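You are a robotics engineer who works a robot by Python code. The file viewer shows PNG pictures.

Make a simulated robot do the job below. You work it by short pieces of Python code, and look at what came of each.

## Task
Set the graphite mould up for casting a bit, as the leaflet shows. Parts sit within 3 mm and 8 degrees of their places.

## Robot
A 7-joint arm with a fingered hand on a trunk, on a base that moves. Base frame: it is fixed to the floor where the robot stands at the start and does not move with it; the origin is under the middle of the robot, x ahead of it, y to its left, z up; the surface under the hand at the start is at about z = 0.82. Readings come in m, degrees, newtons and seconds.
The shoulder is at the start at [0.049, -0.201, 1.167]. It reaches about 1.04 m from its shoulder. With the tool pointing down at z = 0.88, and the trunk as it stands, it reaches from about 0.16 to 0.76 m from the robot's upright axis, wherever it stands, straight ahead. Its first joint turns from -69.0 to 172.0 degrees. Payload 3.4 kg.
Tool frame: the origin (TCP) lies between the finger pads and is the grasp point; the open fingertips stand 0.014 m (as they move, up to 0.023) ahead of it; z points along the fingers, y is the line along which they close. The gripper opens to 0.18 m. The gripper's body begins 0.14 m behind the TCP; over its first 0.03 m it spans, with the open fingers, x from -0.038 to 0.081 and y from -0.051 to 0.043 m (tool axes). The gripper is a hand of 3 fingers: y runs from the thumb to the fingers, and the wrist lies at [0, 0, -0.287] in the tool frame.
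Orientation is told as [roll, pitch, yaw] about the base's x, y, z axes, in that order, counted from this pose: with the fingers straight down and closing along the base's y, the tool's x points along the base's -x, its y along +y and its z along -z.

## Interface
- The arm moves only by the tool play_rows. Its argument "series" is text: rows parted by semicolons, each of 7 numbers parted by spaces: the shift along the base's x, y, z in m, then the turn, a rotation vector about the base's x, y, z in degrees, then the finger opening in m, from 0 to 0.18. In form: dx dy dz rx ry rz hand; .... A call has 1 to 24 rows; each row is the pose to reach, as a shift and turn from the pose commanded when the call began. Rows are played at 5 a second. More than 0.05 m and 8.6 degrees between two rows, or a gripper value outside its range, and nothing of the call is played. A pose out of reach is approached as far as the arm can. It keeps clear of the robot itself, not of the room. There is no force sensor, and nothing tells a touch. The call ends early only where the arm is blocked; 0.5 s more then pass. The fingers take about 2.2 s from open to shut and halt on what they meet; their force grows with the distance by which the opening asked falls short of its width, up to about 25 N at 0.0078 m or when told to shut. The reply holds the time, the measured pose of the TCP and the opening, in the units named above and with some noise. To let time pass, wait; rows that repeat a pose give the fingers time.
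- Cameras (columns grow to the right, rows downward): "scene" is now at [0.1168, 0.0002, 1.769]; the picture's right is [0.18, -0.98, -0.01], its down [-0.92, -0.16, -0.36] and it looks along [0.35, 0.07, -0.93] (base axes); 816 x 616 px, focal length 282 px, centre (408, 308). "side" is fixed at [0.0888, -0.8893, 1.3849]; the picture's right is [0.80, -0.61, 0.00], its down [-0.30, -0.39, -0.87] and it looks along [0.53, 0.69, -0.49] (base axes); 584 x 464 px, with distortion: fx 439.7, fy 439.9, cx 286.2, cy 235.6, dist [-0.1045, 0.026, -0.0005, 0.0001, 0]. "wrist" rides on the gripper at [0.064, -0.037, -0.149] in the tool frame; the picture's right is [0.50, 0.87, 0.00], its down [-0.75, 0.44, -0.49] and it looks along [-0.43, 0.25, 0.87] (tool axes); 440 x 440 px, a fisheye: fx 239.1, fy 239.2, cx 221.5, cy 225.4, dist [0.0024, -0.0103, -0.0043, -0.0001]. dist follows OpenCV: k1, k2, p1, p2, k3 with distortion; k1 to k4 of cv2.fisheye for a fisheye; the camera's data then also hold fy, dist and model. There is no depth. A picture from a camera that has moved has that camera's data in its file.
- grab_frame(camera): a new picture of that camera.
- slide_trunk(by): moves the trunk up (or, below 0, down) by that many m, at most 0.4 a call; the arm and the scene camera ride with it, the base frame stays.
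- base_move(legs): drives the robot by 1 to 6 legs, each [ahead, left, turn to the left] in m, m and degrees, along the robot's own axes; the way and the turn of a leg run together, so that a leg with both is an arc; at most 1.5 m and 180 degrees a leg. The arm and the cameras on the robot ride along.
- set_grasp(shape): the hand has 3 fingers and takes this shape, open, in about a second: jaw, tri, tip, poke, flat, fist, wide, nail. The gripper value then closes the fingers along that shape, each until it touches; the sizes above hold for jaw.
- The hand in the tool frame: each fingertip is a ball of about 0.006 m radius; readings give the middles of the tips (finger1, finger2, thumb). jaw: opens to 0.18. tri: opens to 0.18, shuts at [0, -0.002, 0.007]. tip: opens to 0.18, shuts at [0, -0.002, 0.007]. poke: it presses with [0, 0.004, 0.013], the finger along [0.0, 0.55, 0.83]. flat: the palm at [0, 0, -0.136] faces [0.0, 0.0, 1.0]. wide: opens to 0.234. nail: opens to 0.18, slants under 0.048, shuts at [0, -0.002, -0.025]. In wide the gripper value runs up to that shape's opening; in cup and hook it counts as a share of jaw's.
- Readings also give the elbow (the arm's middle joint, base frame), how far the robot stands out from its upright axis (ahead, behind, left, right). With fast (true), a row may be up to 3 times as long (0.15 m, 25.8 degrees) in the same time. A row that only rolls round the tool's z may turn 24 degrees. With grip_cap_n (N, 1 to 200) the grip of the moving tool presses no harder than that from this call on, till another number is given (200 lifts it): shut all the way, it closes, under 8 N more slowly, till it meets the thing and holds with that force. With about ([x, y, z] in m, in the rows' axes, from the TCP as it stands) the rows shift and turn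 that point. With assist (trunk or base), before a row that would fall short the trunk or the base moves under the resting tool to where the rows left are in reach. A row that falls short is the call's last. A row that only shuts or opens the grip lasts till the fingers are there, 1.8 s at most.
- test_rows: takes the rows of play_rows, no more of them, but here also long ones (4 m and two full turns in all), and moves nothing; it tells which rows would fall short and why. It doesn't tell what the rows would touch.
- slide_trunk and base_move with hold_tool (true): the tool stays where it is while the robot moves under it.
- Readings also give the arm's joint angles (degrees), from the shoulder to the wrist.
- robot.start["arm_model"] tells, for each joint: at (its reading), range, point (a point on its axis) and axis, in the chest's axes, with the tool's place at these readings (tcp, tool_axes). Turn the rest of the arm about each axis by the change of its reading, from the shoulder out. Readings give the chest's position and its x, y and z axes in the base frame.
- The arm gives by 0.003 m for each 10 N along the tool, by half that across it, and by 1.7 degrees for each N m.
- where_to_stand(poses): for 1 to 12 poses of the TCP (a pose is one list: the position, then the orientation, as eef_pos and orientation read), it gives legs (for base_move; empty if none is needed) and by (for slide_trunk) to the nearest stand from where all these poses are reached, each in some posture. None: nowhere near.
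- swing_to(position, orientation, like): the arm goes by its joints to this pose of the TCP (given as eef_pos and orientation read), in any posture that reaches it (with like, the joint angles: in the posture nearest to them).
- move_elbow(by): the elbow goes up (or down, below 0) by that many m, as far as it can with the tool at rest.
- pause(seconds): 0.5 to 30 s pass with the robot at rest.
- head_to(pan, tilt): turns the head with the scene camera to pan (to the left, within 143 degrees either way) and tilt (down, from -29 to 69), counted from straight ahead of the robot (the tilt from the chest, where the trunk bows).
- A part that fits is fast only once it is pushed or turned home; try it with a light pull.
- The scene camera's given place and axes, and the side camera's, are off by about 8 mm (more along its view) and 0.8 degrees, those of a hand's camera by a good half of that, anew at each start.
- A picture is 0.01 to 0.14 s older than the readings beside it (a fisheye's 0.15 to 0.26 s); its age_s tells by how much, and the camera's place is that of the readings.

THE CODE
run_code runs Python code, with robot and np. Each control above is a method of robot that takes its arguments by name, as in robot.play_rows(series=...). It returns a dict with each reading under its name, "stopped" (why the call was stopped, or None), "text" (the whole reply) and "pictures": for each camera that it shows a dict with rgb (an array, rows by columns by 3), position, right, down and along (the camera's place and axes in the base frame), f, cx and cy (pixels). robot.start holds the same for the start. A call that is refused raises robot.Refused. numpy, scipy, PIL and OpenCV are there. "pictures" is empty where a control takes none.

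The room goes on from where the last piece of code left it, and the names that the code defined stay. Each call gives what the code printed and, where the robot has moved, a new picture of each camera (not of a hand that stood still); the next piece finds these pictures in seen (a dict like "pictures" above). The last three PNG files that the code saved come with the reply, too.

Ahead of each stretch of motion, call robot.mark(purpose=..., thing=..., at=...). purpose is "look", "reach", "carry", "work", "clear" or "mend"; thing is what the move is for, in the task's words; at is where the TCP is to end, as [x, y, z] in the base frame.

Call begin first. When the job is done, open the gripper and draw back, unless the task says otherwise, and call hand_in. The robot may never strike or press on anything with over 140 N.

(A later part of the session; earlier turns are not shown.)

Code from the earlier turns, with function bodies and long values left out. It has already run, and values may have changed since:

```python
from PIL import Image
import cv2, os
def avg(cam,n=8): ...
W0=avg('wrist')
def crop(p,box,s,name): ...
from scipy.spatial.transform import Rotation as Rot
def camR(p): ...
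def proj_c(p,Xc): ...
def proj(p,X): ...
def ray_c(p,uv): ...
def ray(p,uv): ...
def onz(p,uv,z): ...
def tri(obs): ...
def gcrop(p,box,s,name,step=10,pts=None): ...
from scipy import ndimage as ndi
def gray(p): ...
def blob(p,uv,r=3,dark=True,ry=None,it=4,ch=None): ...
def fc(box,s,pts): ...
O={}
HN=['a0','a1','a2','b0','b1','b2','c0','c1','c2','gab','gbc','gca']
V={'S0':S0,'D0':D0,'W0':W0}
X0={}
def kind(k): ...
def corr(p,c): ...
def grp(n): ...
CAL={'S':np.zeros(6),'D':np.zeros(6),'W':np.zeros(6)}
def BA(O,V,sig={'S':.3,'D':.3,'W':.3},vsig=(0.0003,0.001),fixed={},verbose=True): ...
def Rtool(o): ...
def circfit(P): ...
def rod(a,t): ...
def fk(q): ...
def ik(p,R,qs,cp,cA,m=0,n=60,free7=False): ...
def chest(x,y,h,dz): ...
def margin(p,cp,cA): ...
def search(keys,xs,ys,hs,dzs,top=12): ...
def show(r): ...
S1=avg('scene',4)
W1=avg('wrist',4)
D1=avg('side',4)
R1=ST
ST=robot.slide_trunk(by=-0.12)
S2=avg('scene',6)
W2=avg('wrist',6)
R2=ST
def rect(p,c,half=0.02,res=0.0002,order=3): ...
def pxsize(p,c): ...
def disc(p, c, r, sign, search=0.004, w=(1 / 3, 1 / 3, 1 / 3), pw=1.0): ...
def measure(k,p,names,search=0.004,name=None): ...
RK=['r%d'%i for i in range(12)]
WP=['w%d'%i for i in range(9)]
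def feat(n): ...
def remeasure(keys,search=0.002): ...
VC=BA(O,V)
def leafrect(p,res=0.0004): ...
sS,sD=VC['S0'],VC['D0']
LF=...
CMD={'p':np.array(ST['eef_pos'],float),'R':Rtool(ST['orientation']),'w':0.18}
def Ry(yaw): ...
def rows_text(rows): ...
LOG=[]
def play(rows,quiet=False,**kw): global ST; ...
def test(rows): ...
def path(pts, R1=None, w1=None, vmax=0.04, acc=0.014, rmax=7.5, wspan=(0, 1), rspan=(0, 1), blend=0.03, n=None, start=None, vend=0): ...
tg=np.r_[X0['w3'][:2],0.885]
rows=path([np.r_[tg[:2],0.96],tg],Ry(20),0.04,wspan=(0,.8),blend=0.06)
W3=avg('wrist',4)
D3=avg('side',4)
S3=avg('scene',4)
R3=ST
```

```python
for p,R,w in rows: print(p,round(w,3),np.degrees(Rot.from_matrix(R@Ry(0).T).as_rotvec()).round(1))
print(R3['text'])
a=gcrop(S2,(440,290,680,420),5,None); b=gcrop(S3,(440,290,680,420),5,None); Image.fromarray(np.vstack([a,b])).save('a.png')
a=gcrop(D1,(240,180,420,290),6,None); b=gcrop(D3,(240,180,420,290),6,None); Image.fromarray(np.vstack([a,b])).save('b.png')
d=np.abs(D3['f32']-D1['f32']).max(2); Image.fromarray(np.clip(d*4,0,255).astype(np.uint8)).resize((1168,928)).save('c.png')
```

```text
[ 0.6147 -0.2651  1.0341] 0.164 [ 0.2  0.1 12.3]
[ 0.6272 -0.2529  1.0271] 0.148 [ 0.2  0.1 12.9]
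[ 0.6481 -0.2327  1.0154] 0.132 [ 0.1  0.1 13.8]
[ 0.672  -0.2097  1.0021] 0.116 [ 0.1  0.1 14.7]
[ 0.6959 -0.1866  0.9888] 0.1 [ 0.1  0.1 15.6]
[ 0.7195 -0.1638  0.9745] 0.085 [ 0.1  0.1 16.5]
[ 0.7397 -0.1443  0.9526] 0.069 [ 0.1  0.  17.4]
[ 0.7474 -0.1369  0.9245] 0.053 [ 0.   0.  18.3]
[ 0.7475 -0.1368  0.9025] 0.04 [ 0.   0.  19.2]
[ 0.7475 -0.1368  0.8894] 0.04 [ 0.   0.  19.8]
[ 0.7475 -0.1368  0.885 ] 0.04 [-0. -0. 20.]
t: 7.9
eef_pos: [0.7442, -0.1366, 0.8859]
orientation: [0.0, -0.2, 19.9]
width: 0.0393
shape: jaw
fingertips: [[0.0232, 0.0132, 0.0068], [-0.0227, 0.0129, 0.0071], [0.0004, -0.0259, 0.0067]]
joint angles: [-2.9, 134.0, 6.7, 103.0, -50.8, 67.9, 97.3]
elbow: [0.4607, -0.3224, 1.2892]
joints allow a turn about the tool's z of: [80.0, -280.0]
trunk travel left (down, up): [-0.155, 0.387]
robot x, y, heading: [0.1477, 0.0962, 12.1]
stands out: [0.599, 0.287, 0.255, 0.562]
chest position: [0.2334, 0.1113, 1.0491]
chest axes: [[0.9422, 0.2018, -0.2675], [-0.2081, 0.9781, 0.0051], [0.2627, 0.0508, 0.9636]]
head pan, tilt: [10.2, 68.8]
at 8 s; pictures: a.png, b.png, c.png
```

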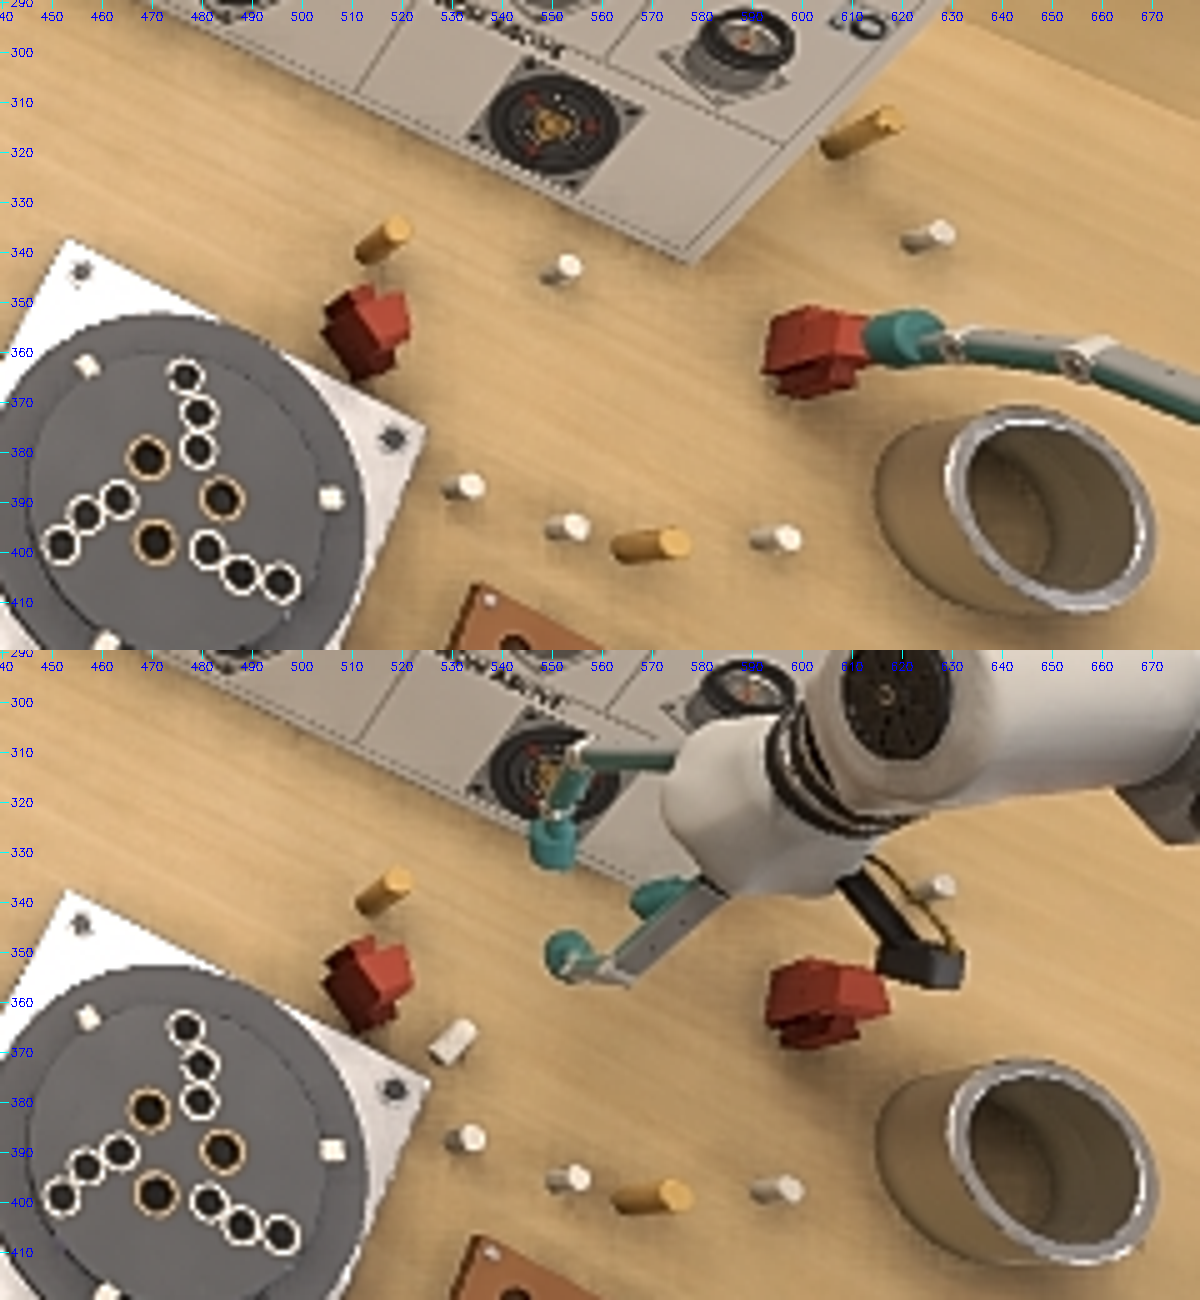

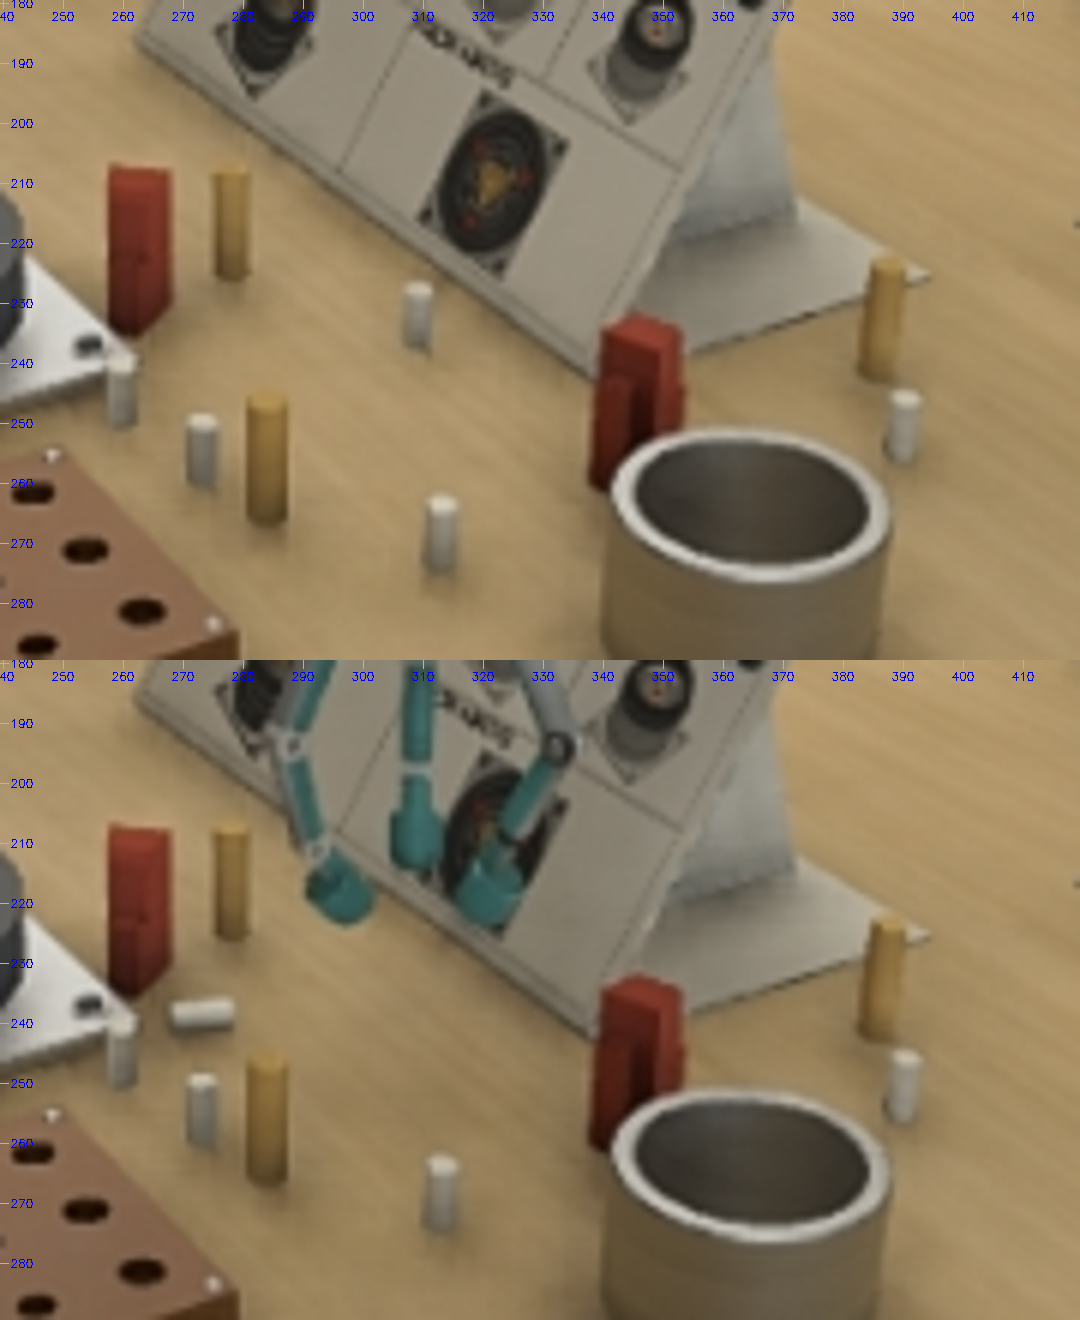

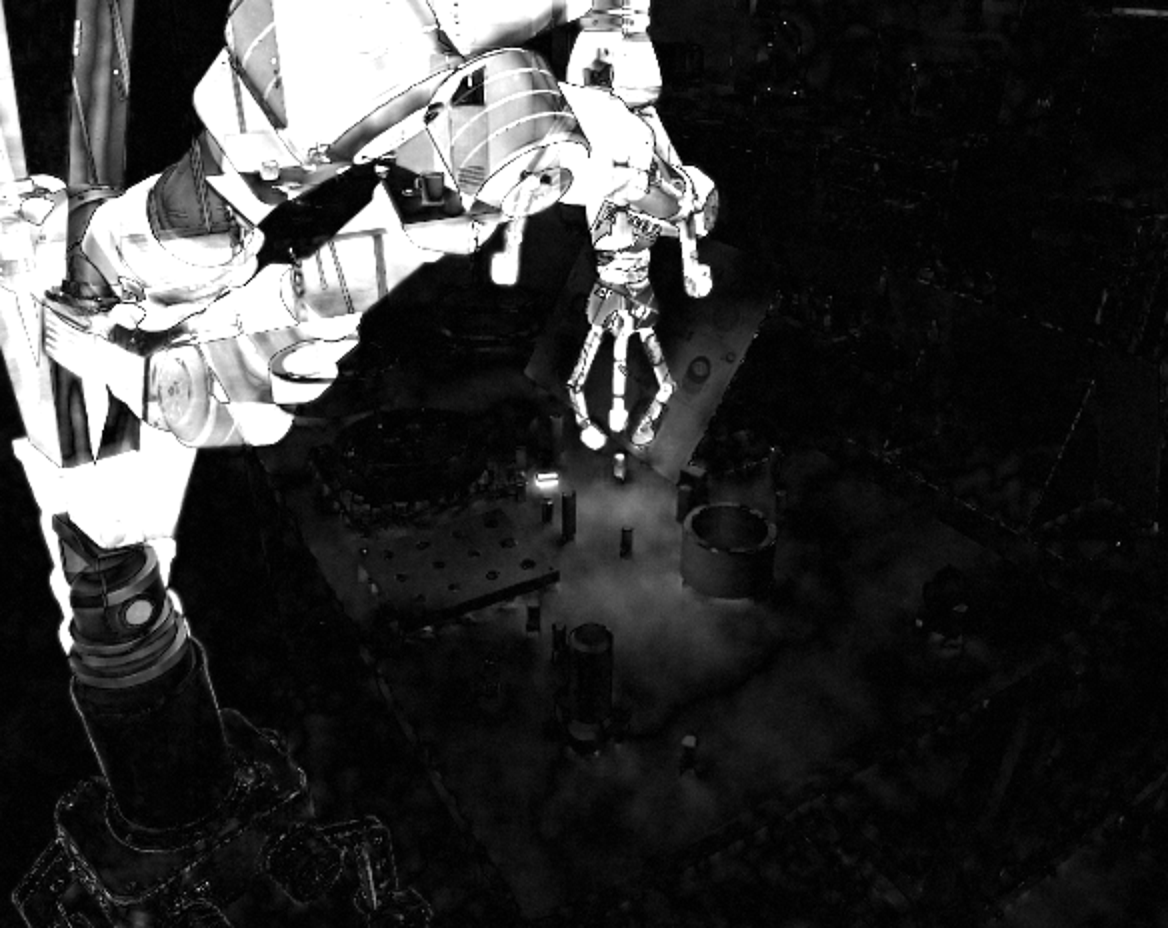

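```python
# nominal hand camera mount from the start readings
Ws=[(W1,R1),(W2,R2),(W3,R3),(W0,robot.start)]
for W,R in Ws:
    Rt=Rtool(R['orientation']); print(Rt.T@(W['position']-R['eef_pos']),(camR(W)@Rt).ravel())
ps=[robot.grab_frame(camera='wrist')['pictures']['wrist'] for i in range(4)]
for p in ps: print(p['position'],p['along'])
print(R3['pictures'].keys(), R3['pictures']['wrist']['position'] if 'wrist' in R3['pictures'] else None)
O['w3old']=O.pop('w3'); X0['w3old']=X0.pop('w3'); O.pop('w3old'); X0.pop('w3old')
a=measure('W3',W3,['w0','w1','w4','g0','g1','g2','r0','a2','a1','kc'],0.005,'a.png')
Image.fromarray(leafrect(corr(W3,CAL['W']),0.0003)).save('b.png')
gcrop(W3,(60,35,150,120),10,'c.png')
```

```text
[ 0.0633 -0.0378 -0.1475] [ 0.5002  0.8659  0.0018 -0.7529  0.4359 -0.4931 -0.4278  0.2453  0.87  ]
[ 0.0638 -0.0371 -0.147 ] [ 0.4991  0.8666  0.0007 -0.7536  0.4344 -0.4934 -0.4278  0.2457  0.8698]
[ 0.0624 -0.0368 -0.1475] [ 0.5002  0.8659 -0.0021 -0.7551  0.435  -0.4906 -0.4239  0.2469  0.8714]
[ 0.0628 -0.0375 -0.1469] [ 0.5011  0.8654  0.0012 -0.7527  0.4365 -0.4929 -0.427   0.2461  0.8701]
[ 0.6976 -0.1926  1.0332] [ 0.3174  0.3775 -0.8699]
[ 0.6976 -0.1926  1.0332] [ 0.3174  0.3775 -0.8699]
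[ 0.6976 -0.1926  1.0332] [ 0.3174  0.3775 -0.8699]
[ 0.6976 -0.1926  1.0332] [ 0.3174  0.3775 -0.8699]
dict_keys([]) None
at 8 s; pictures: a.png, b.png, c.png
```

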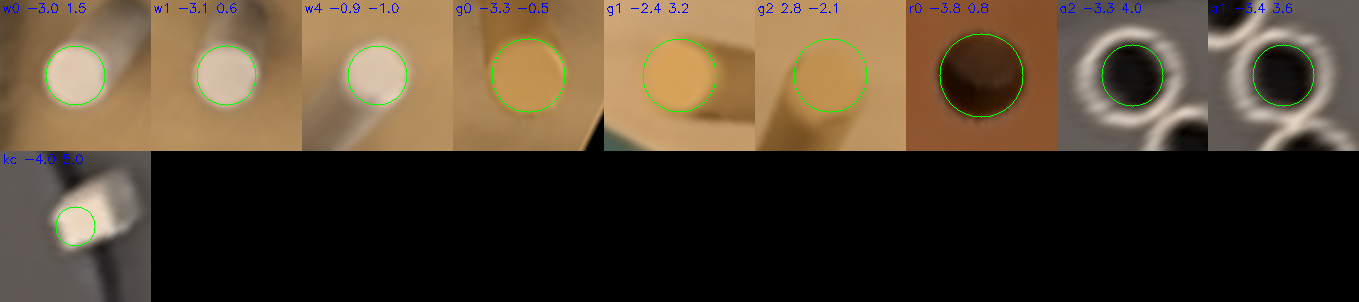

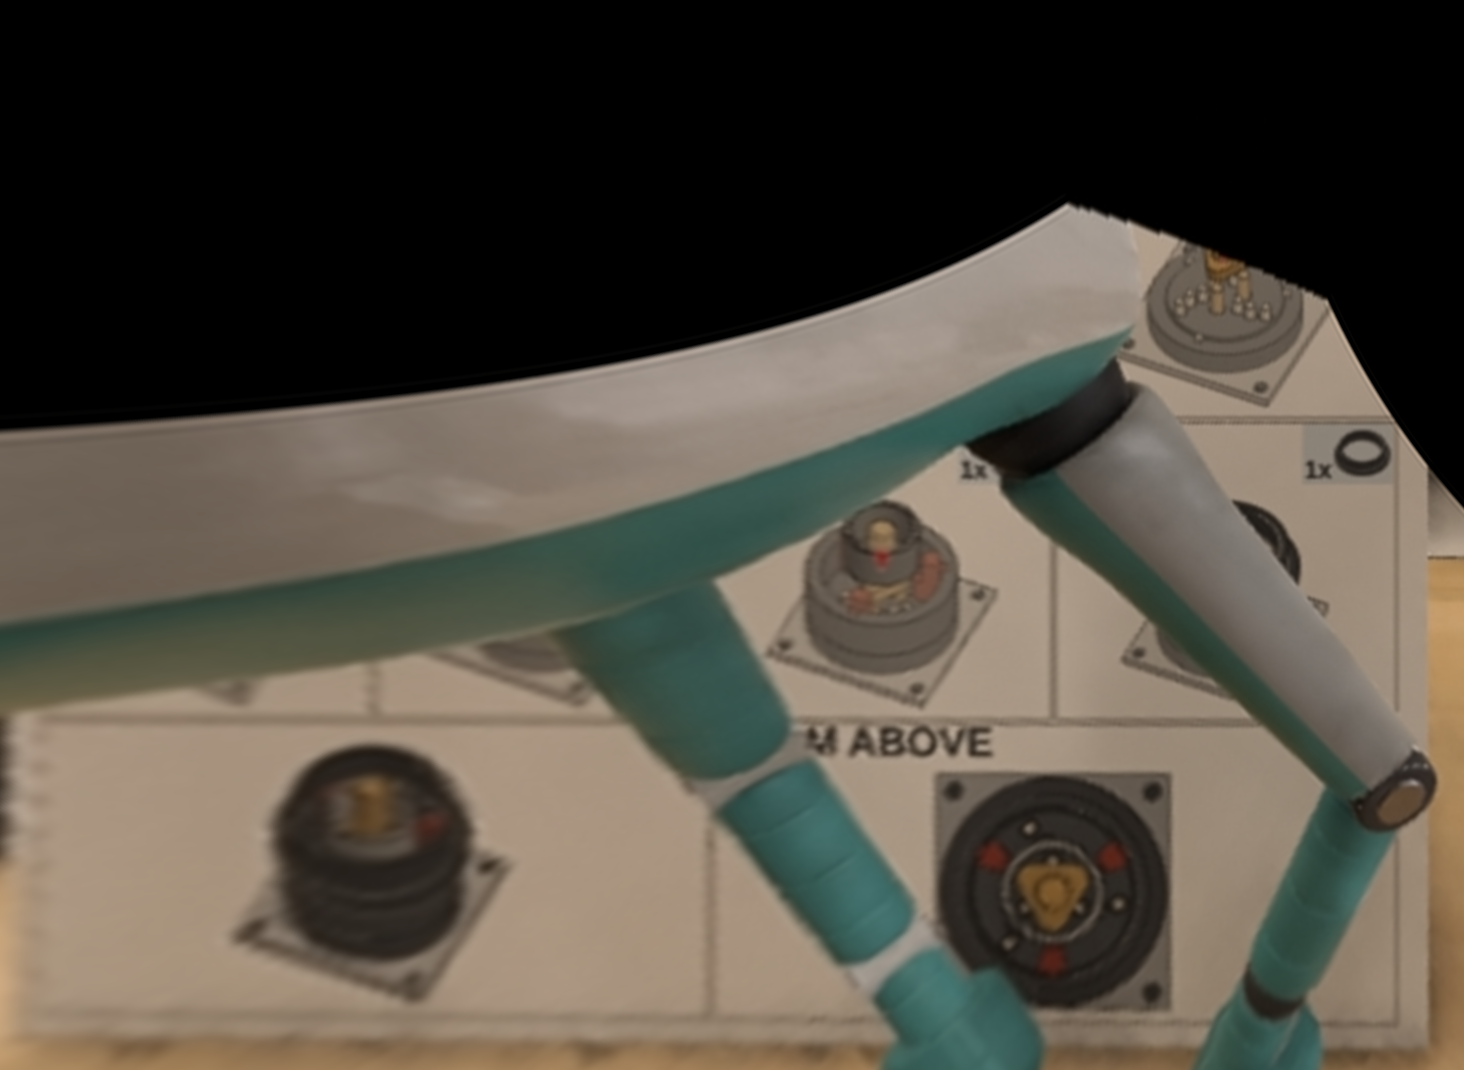

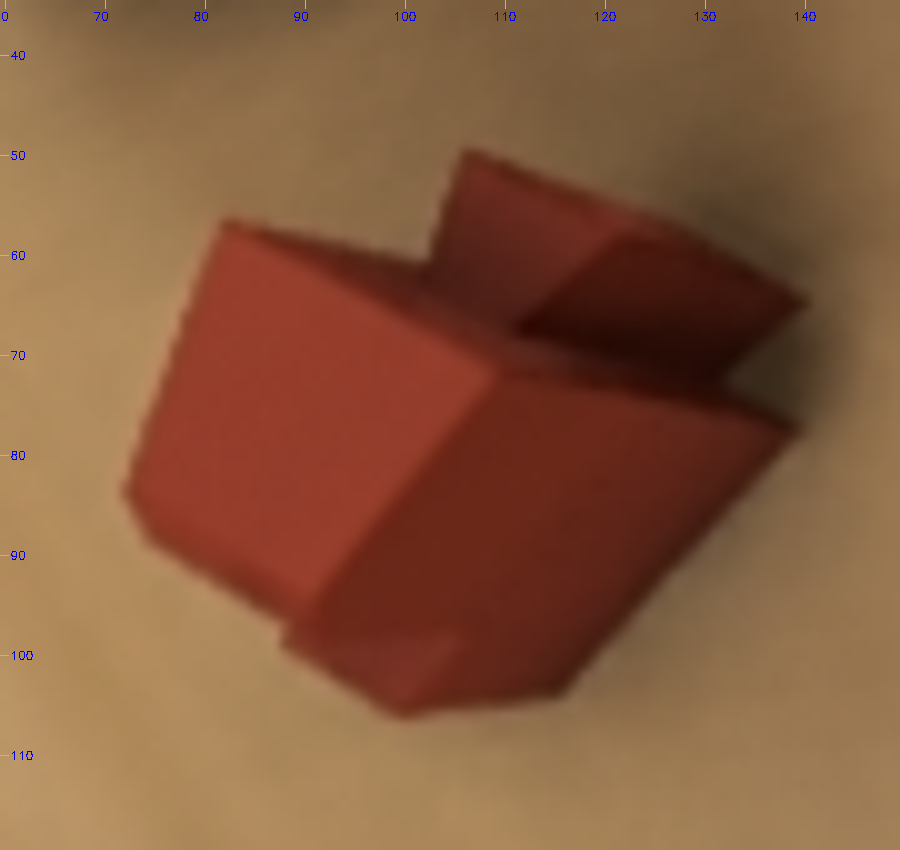

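```python
W3b=avg('wrist',4)
print(W3b['age_s'],W3['age_s'],np.abs(W3b['f32']-W3['f32']).mean())
print(cv2.phaseCorrelate(gray(W3)[20:140,180:420].astype(np.float64),gray(W3b)[20:140,180:420].astype(np.float64)))
O['kc'].pop('W3')
VC=BA(O,V)
for n in ['r0','r11']+HN+[w for w in WP if w!='w3']+['g0','g1','g2']: print(n,X0[n])
ts=[];Rs=[]
for W,R in Ws:
    Rt=Rtool(R['orientation']); ts.append(Rt.T@(W['position']-R['eef_pos'])); Rs.append(camR(W)@Rt)
MT=np.mean(ts,0); MR=Rot.from_matrix(Rs).mean().as_matrix(); print(MT,MR)
def tcp_of(W):
    Rt=camR(W).T@MR; return W['position']-Rt@MT,Rt
print(tcp_of(W3)[0])
```

```text
0.238 0.238 5.9115677
((0.010279325644432902, -0.014724591509697404), 1.0052766577200376)
D0 rms 0.12 worst w1 0.4 dv [ 0.  0.  0. -0.  0. -0.]
S0 rms 0.13 worst w4 0.4 dv [ 0.1 -0.1  0.   0.5  0.2 -0.1]
S1 rms 0.09 worst r0 0.3 dv [ 0.   0.   0.  -0.1 -0.1 -0. ]
S2 rms 0.14 worst w7 0.5 dv [-0.1  0.1 -0.  -0.3 -0.3  0.1]
W0 rms 0.16 worst blank 0.6 dv [ 0.   0.1  0.  -1.2 -0.3 -0.3]
W1 rms 0.11 worst w0 0.4 dv [ 0.  -0.1 -0.1  1.2  0.1  0.9]
W2 rms 0.14 worst g1 0.6 dv [ 0.2  0.1 -0.3 -0.3  1.4 -0.1]
W3 rms 0.22 worst g2 0.8 dv [-0.2 -0.1  0.8  0.1 -0.7 -0. ]
S [ 4.5  8.9 11.2] [ 0.23 -0.99  0.04]
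D [0.9 3.5 3.6] [-0.18  0.06 -0.1 ]
W [ 6.7  1.8 -4.2] [-0.31  0.08  0.43]
r0 [ 0.5315 -0.1562  0.8324]
r11 [ 0.3961 -0.2295  0.8324]
a0 [0.5607 0.0308 0.8688]
a1 [0.5786 0.0358 0.8688]
a2 [0.5939 0.0482 0.8688]
b0 [0.5208 0.061  0.8688]
b1 [0.5072 0.0735 0.8688]
b2 [0.4887 0.0808 0.8688]
c0 [0.5146 0.0111 0.8688]
c1 [ 0.51   -0.0071  0.8688]
c2 [ 0.5134 -0.0269  0.8688]
gab [0.5463 0.0532 0.8688]
gbc [0.5082 0.0371 0.8688]
gca [0.5413 0.0121 0.8688]
w0 [ 0.6026 -0.1118  0.8436]
w1 [ 0.6032 -0.1677  0.8436]
w2 [ 0.6401 -0.2697  0.8436]
w4 [ 0.8383 -0.3226  0.8436]
w5 [ 0.4794 -0.3159  0.8436]
w6 [ 0.4782 -0.3599  0.8436]
w7 [ 0.4019 -0.3602  0.8436]
w8 [ 0.4757 -0.5421  0.8436]
g0 [ 0.6077 -0.2046  0.8697]
g1 [ 0.7156 -0.0348  0.8697]
g2 [ 0.8816 -0.2722  0.8697]
[ 0.0631 -0.0373 -0.1473] [[ 0.5001  0.8659  0.0004]
 [-0.7535  0.4355 -0.4925]
 [-0.4266  0.246   0.8703]]
[ 0.7442 -0.1359  0.886 ]
at 8 s; pictures: none, as the robot has not moved
```

```python
FIX={}
def tipsW(W,R):
    p,Rt=tcp_of(W); return p+np.array(R['fingertips'])@Rt.T
t3=tipsW(W3,R3); FIX['W3']=[(t3[0],(250.8,186)),(t3[1],(220.2,232.5)),(t3[2],(187.5,187))]
t2=tipsW(W2,R2); FIX['W2']=[(t2[1],(220.5,294.2))]
VC=BA(O,V,vsig=(0.0006,0.0015),fixed=FIX)
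for n in ['r0','r11','a0','c2','w0','w1','w2','w4','g0']: print(n,X0[n])
def drawtips(im,q,tips,box,s,r=0.006):
    for t in tips:
        d=t-q['position']; d/=np.linalg.norm(d); a=np.cross(d,[0,0,1.]); a/=np.linalg.norm(a); b=np.cross(d,a)
        th=np.linspace(0,2*np.pi,24,endpoint=False); uv=proj(q,t+r*(np.outer(np.cos(th),a)+np.outer(np.sin(th),b)))
        for u,v in uv: cv2.circle(im,(int((u-box[0]+.5)*s),int((v-box[1]+.5)*s)),1,(255,0,255),-1)
    return im
box=(160,160,290,260); Image.fromarray(drawtips(gcrop(W3,box,9,None),VC['W3'],t3,box,9)).save('a.png')
box=(60,115,380,325); Image.fromarray(drawtips(gcrop(W2,box,4,None),VC['W2'],t2,box,4)).save('b.png')
box=(280,195,340,235); Image.fromarray(drawtips(gcrop(D3,box,16,None),VC['D0'],t3,box,16)).save('c.png')
```

```text
D0 rms 0.12 worst w1 0.4 dv [ 0.  0.  0. -0.  0. -0.]
S0 rms 0.12 worst ka 0.4 dv [ 0.2 -0.1  0.1  0.2  0.1 -0. ]
S1 rms 0.09 worst r0 0.4 dv [-0.   0.   0.  -0.2 -0.   0. ]
S2 rms 0.13 worst w7 0.5 dv [-0.1  0.1 -0.1  0.1 -0.3  0. ]
W0 rms 0.16 worst blank 0.6 dv [ 0.2  0.3 -0.  -1.3 -0.3 -0.5]
W1 rms 0.1 worst g1 0.3 dv [ 0.  -0.1 -0.3  1.   0.   1.1]
W2 rms 0.13 worst g1 0.6 dv [ 0.2  0.1 -0.3 -0.5  1.3 -0.1]
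W3 rms 0.22 worst g2 0.7 dv [-0.3 -0.2  1.3  0.3 -0.7  0.1]
S [7.  6.1 8.2] [ 0.24 -1.01  0.03]
D [4.8 2.3 0.4] [-0.18  0.07 -0.11]
W [ 2.6  3.3 -5.8] [-0.33  0.08  0.42]
r0 [ 0.5347 -0.1584  0.8334]
r11 [ 0.3989 -0.2319  0.8334]
a0 [0.564  0.0292 0.87  ]
c2 [ 0.5165 -0.0286  0.87  ]
w0 [ 0.606  -0.1138  0.8447]
w1 [ 0.6066 -0.1698  0.8447]
w2 [ 0.6436 -0.2722  0.8447]
w4 [ 0.8424 -0.3252  0.8447]
g0 [ 0.6111 -0.2068  0.8708]
at 8 s; pictures: a.png, b.png, c.png
```

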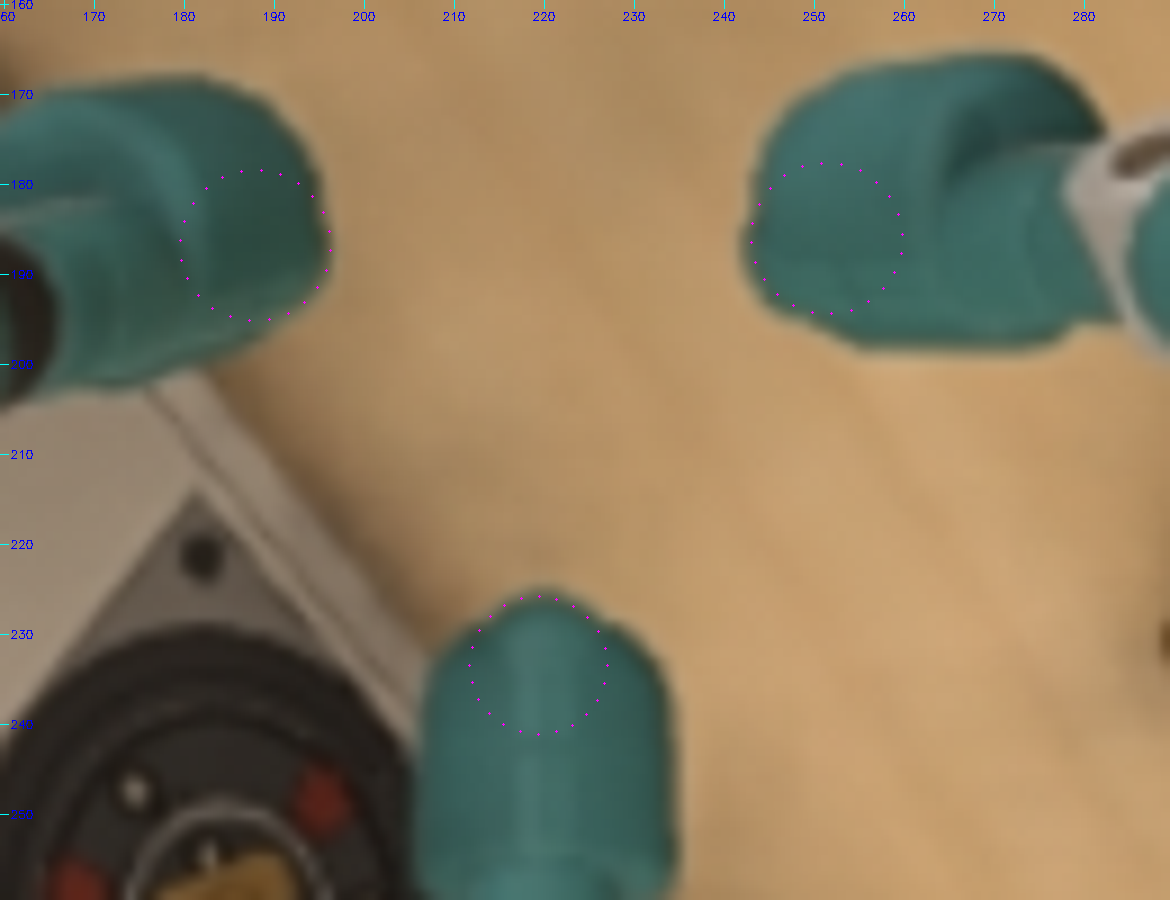

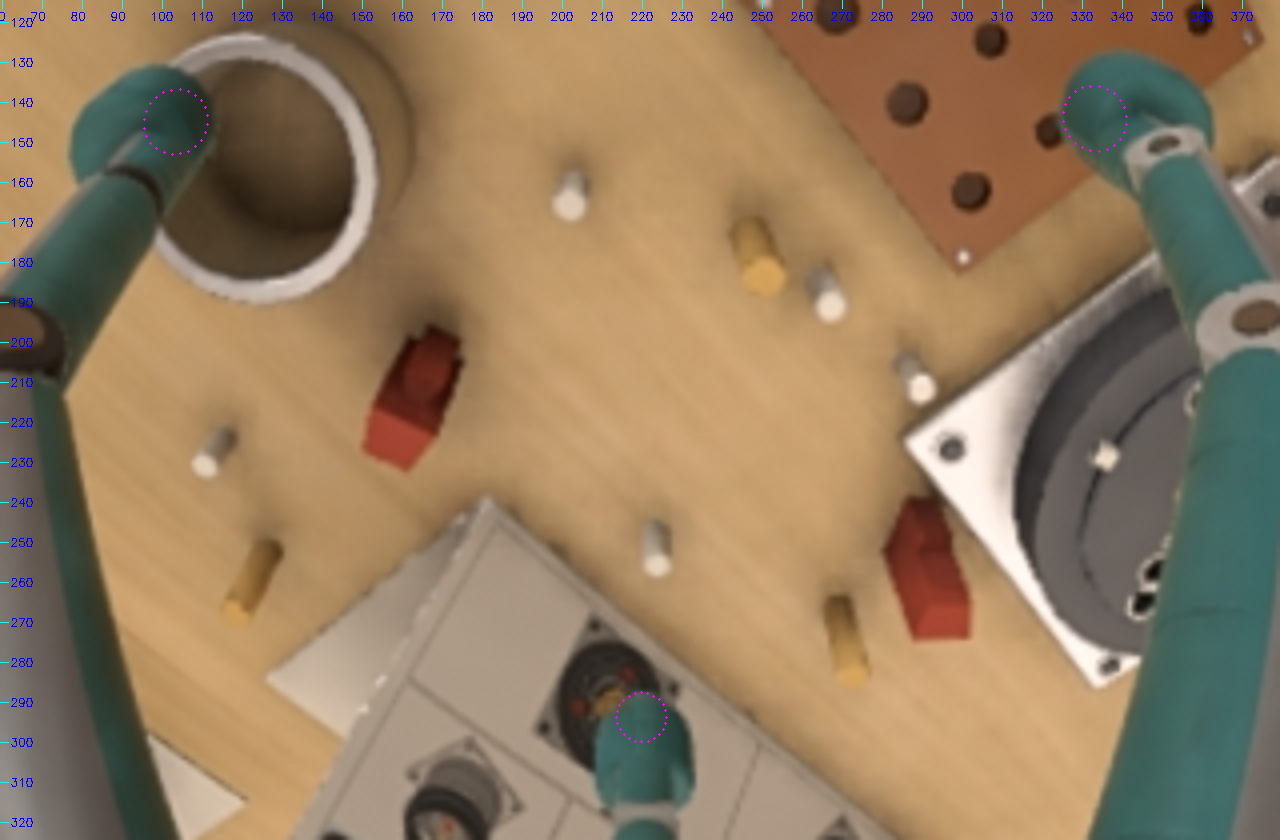

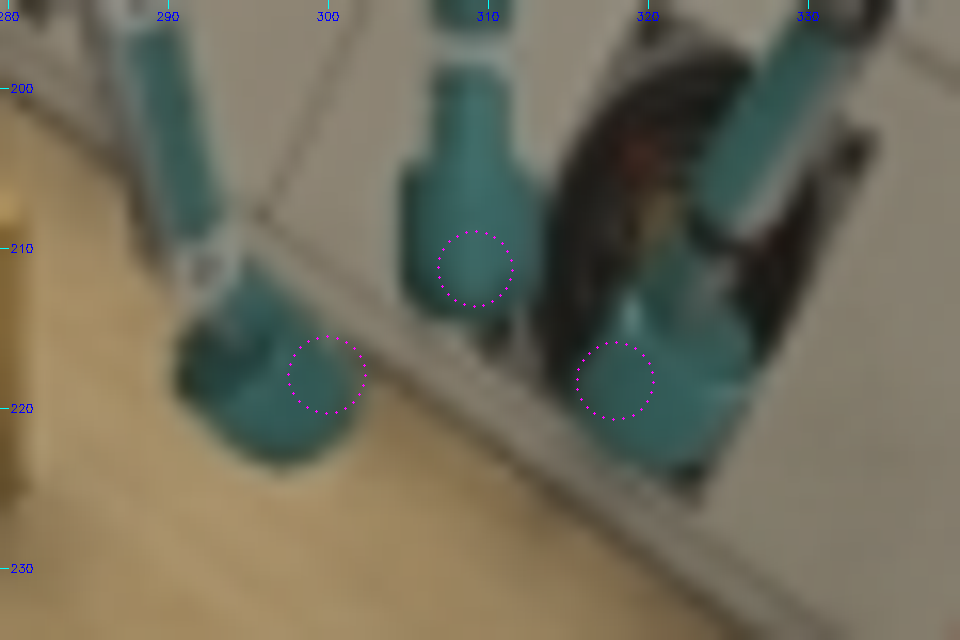

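```python
NV=[10]
def look(names,side=False,name='a.png',search=0.004,fit=True):
    global VC
    NV[0]+=1; k='W%d'%NV[0]; W=avg('wrist',3); W['R']=dict(ST)
    if names: measure(k,W,names,search,name)
    else: V[k]=W
    p,Rt=tcp_of(W); print(k,'tcp',p,'err',((p-CMD['p'])*1000).round(1),'rot err',np.degrees(Rot.from_matrix(Rt@CMD['R'].T).as_rotvec()).round(2))
    return k,W
tg=np.r_[X0['w0'][:2],0.88]
rows=path([[0.665,-0.125,0.905],tg],Ry(60),0.034,vmax=0.03,acc=0.011,blend=0.06); print(len(rows))
robot.mark(purpose='reach',thing='white pin',at=tg.tolist())
play(rows)
k,W=look(['w0'])
gcrop(W,(0,0,440,440),3,'b.png',step=20)
```

```text
9
t 10.2 pos [0.6038, -0.1142, 0.8796] ori [-0.2, -0.2, 60.0] w 0.0349 q [15.3, 122.5, 4.6, 127.3, -61.3, 74.0, 76.7] base [0.1477, 0.0962, 12.1] stopped None
   err mm [-2.2 -0.4 -0.4] deg [ 0.07 -0.27 -0.  ]
W11 tcp [ 0.6023 -0.1146  0.8806] err [-3.7 -0.9  0.6] rot err [ 0.12 -0.02 -0.11]
at 10 s; pictures: scene, wrist, side, a.png, b.png
```

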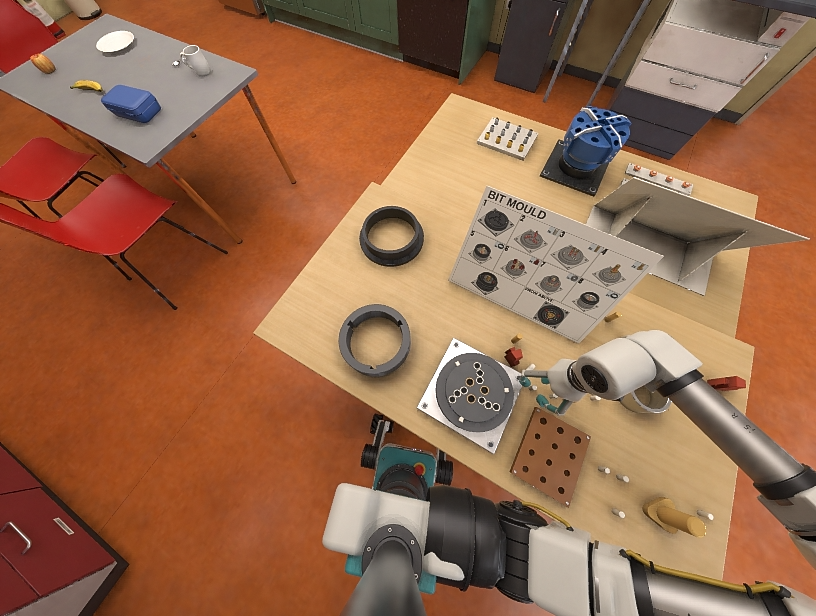

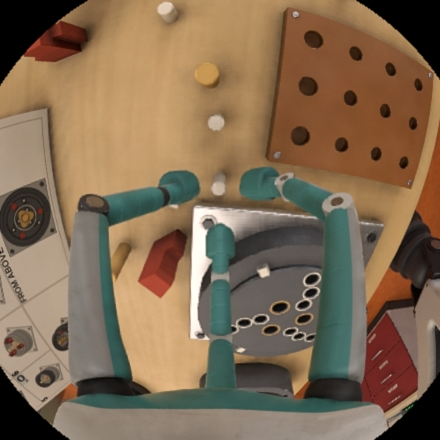

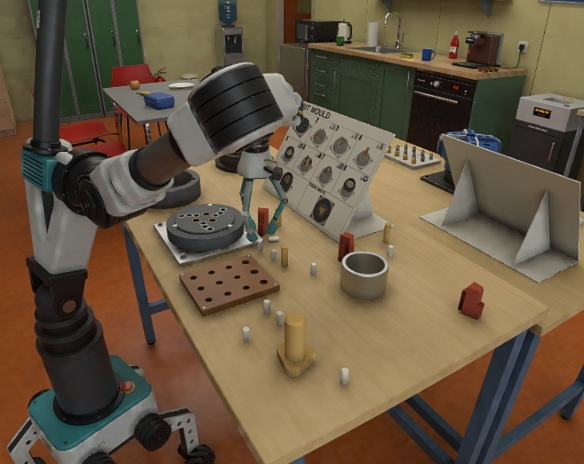

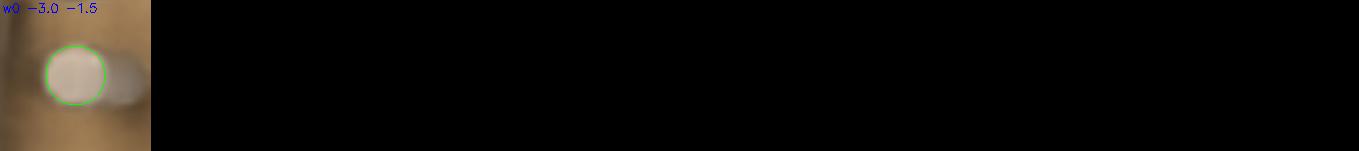

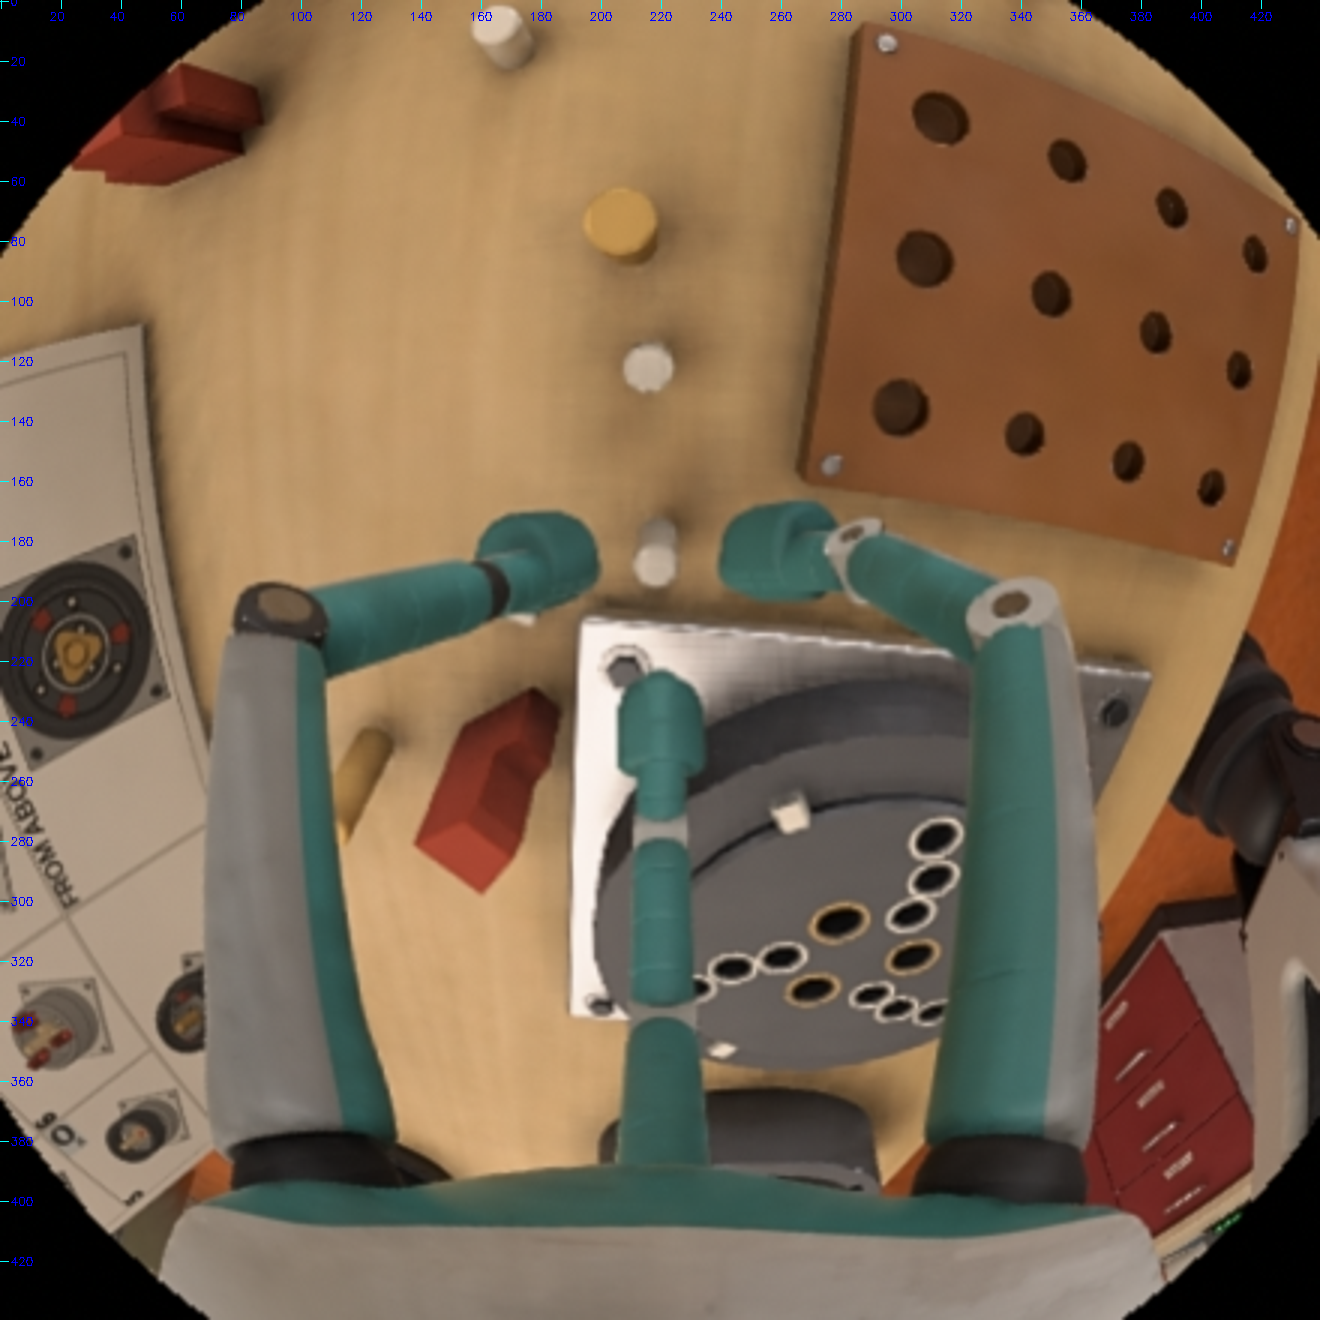

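```python
measure(k,W,RK+['w0','w1','g0','a0','a1','b0','b1','c0','c1','c2','gab','gbc','gca'],0.005,'a.png')
VC=BA(O,V,vsig=(0.0006,0.0015),fixed=FIX)
for n in ['r0','r11','a0','c2','w0','w1','w2','w4','g0']: print(n,X0[n])
print(tcp_of(seen['wrist'])[0], tcp_of(robot.grab_frame(camera='wrist')['pictures']['wrist'])[0])
print(ST['text'])
```

```text
D0 rms 0.12 worst w1 0.4 dv [ 0.  0. -0. -0. -0. -0.]
S0 rms 0.13 worst ka 0.4 dv [ 0.3 -0.2  0.1  0.4  0.5 -0.2]
S1 rms 0.09 worst r0 0.3 dv [-0.   0.1 -0.  -0.3 -0.   0. ]
S2 rms 0.13 worst w7 0.5 dv [-0.2  0.1 -0.1 -0.  -0.7  0.1]
W0 rms 0.16 worst blank 0.6 dv [ 0.1  0.2 -0.1 -1.8 -0.2 -1. ]
W1 rms 0.12 worst g1 0.3 dv [ 0.1 -0.2 -0.3  0.7  0.7  0.7]
W11 rms 0.13 worst g0 0.5 dv [-0.9  0.7 -0.   0.1 -8.3 13.3]
W2 rms 0.15 worst g1 0.5 dv [ 0.4 -0.  -0.2 -0.5  1.9 -1. ]
W3 rms 0.25 worst g2 0.8 dv [ 0.1 -0.4  1.5  0.6 -0.  -0.1]
S [8.4 5.7 7. ] [ 0.19 -1.08 -0.04]
D [ 6.5  2.4 -0.3] [-0.17 -0.01 -0.17]
W [ 2.   3.8 -6.6] [-0.26  0.06  0.34]
r0 [ 0.5345 -0.1591  0.834 ]
r11 [ 0.3989 -0.2332  0.834 ]
a0 [0.5636 0.0284 0.8704]
c2 [ 0.5163 -0.0294  0.8704]
w0 [ 0.6059 -0.1145  0.8452]
w1 [ 0.6064 -0.1704  0.8452]
w2 [ 0.6437 -0.2728  0.8452]
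w4 [ 0.8427 -0.3255  0.8452]
g0 [ 0.6109 -0.2072  0.8712]
[ 0.6023 -0.1146  0.8806] [ 0.6023 -0.1146  0.8806]
t: 10.2
eef_pos: [0.6038, -0.1142, 0.8796]
orientation: [-0.2, -0.2, 60.0]
width: 0.0349
shape: jaw
fingertips: [[0.0212, 0.012, 0.0077], [-0.0213, 0.012, 0.0072], [-0.0002, -0.024, 0.0075]]
joint angles: [15.3, 122.5, 4.6, 127.3, -61.3, 74.0, 76.7]
elbow: [0.3866, -0.3873, 1.2523]
joints allow a turn about the tool's z of: [110.0, -250.0]
trunk travel left (down, up): [-0.155, 0.387]
robot x, y, heading: [0.1477, 0.0962, 12.1]
stands out: [0.489, 0.287, 0.255, 0.618]
chest position: [0.2329, 0.1111, 1.0487]
chest axes: [[0.9422, 0.2019, -0.2676], [-0.2081, 0.9781, 0.0053], [0.2628, 0.0507, 0.9635]]
head pan, tilt: [10.2, 68.8]
at 10 s; pictures: a.png
```

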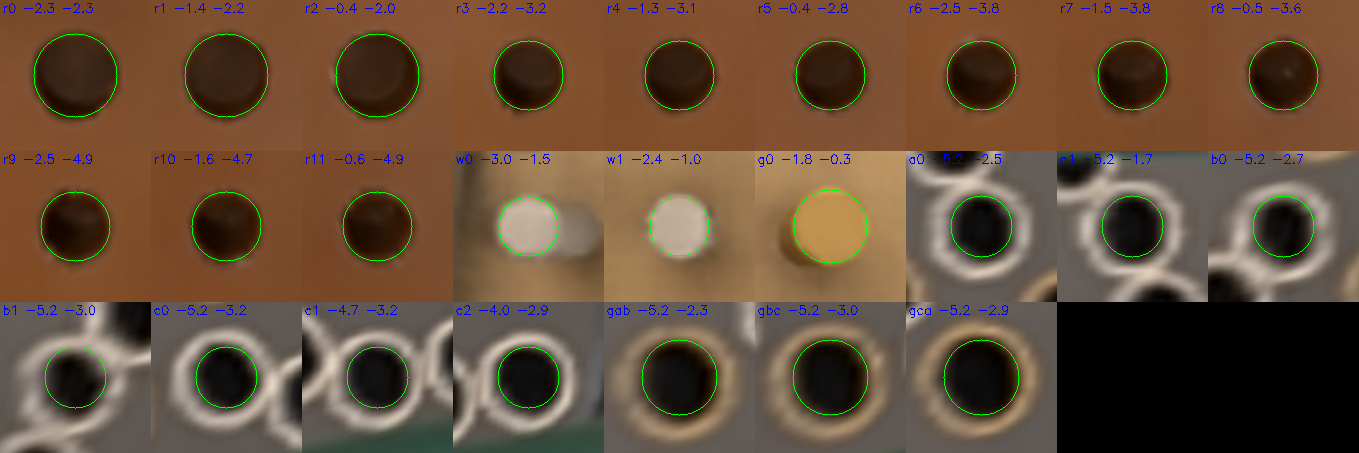

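```python
Wb=avg('wrist',3); print(Wb['age_s'],W['age_s'])
for box in [(20,160,280,420),(230,340,230,320),(10,140,150,250)]:
    a,b,c,d=box; print(cv2.phaseCorrelate(gray(W)[a:b,c:d].astype(np.float64),gray(Wb)[a:b,c:d].astype(np.float64)))
for R_,W_ in [(R1,W1),(R2,W2),(R3,W3),(ST,W)]:
    p,Rt,_,_=fk(np.array(R_['joint angles'])); A=np.array(R_['chest axes']); pw=R_['chest position']+A.T@p; Rw=A.T@Rt
    pc,Rc=tcp_of(W_)
    print(pw,R_['eef_pos'],pc,np.degrees(Rot.from_matrix(Rw@Rc.T).as_rotvec()))
```

```text
0.255 0.255
((0.004019582099928698, -0.003571540625813441), 1.0033518391618463)
((0.005690167099402288, -0.005802718232011728), 0.9961868858319242)
((0.0216228585884366, 0.471652746535014), 1.0000419359381152)
[ 0.6067 -0.264   1.159 ] [0.6096, -0.2687, 1.1552] [ 0.6097 -0.2693  1.1555] [-0.1869 -0.0825  0.0359]
[ 0.6072 -0.2624  1.0409] [0.6105, -0.2691, 1.0364] [ 0.61   -0.269   1.0362] [-0.2974 -0.1958  0.11  ]
[ 0.7428 -0.1298  0.8895] [0.7442, -0.1366, 0.8859] [ 0.7442 -0.1359  0.886 ] [-0.3419 -0.2312  0.0391]
[ 0.6012 -0.1075  0.8836] [0.6038, -0.1142, 0.8796] [ 0.6023 -0.1146  0.8806] [-0.2867 -0.3178  0.1086]
at 10 s; pictures: none, as the robot has not moved
```

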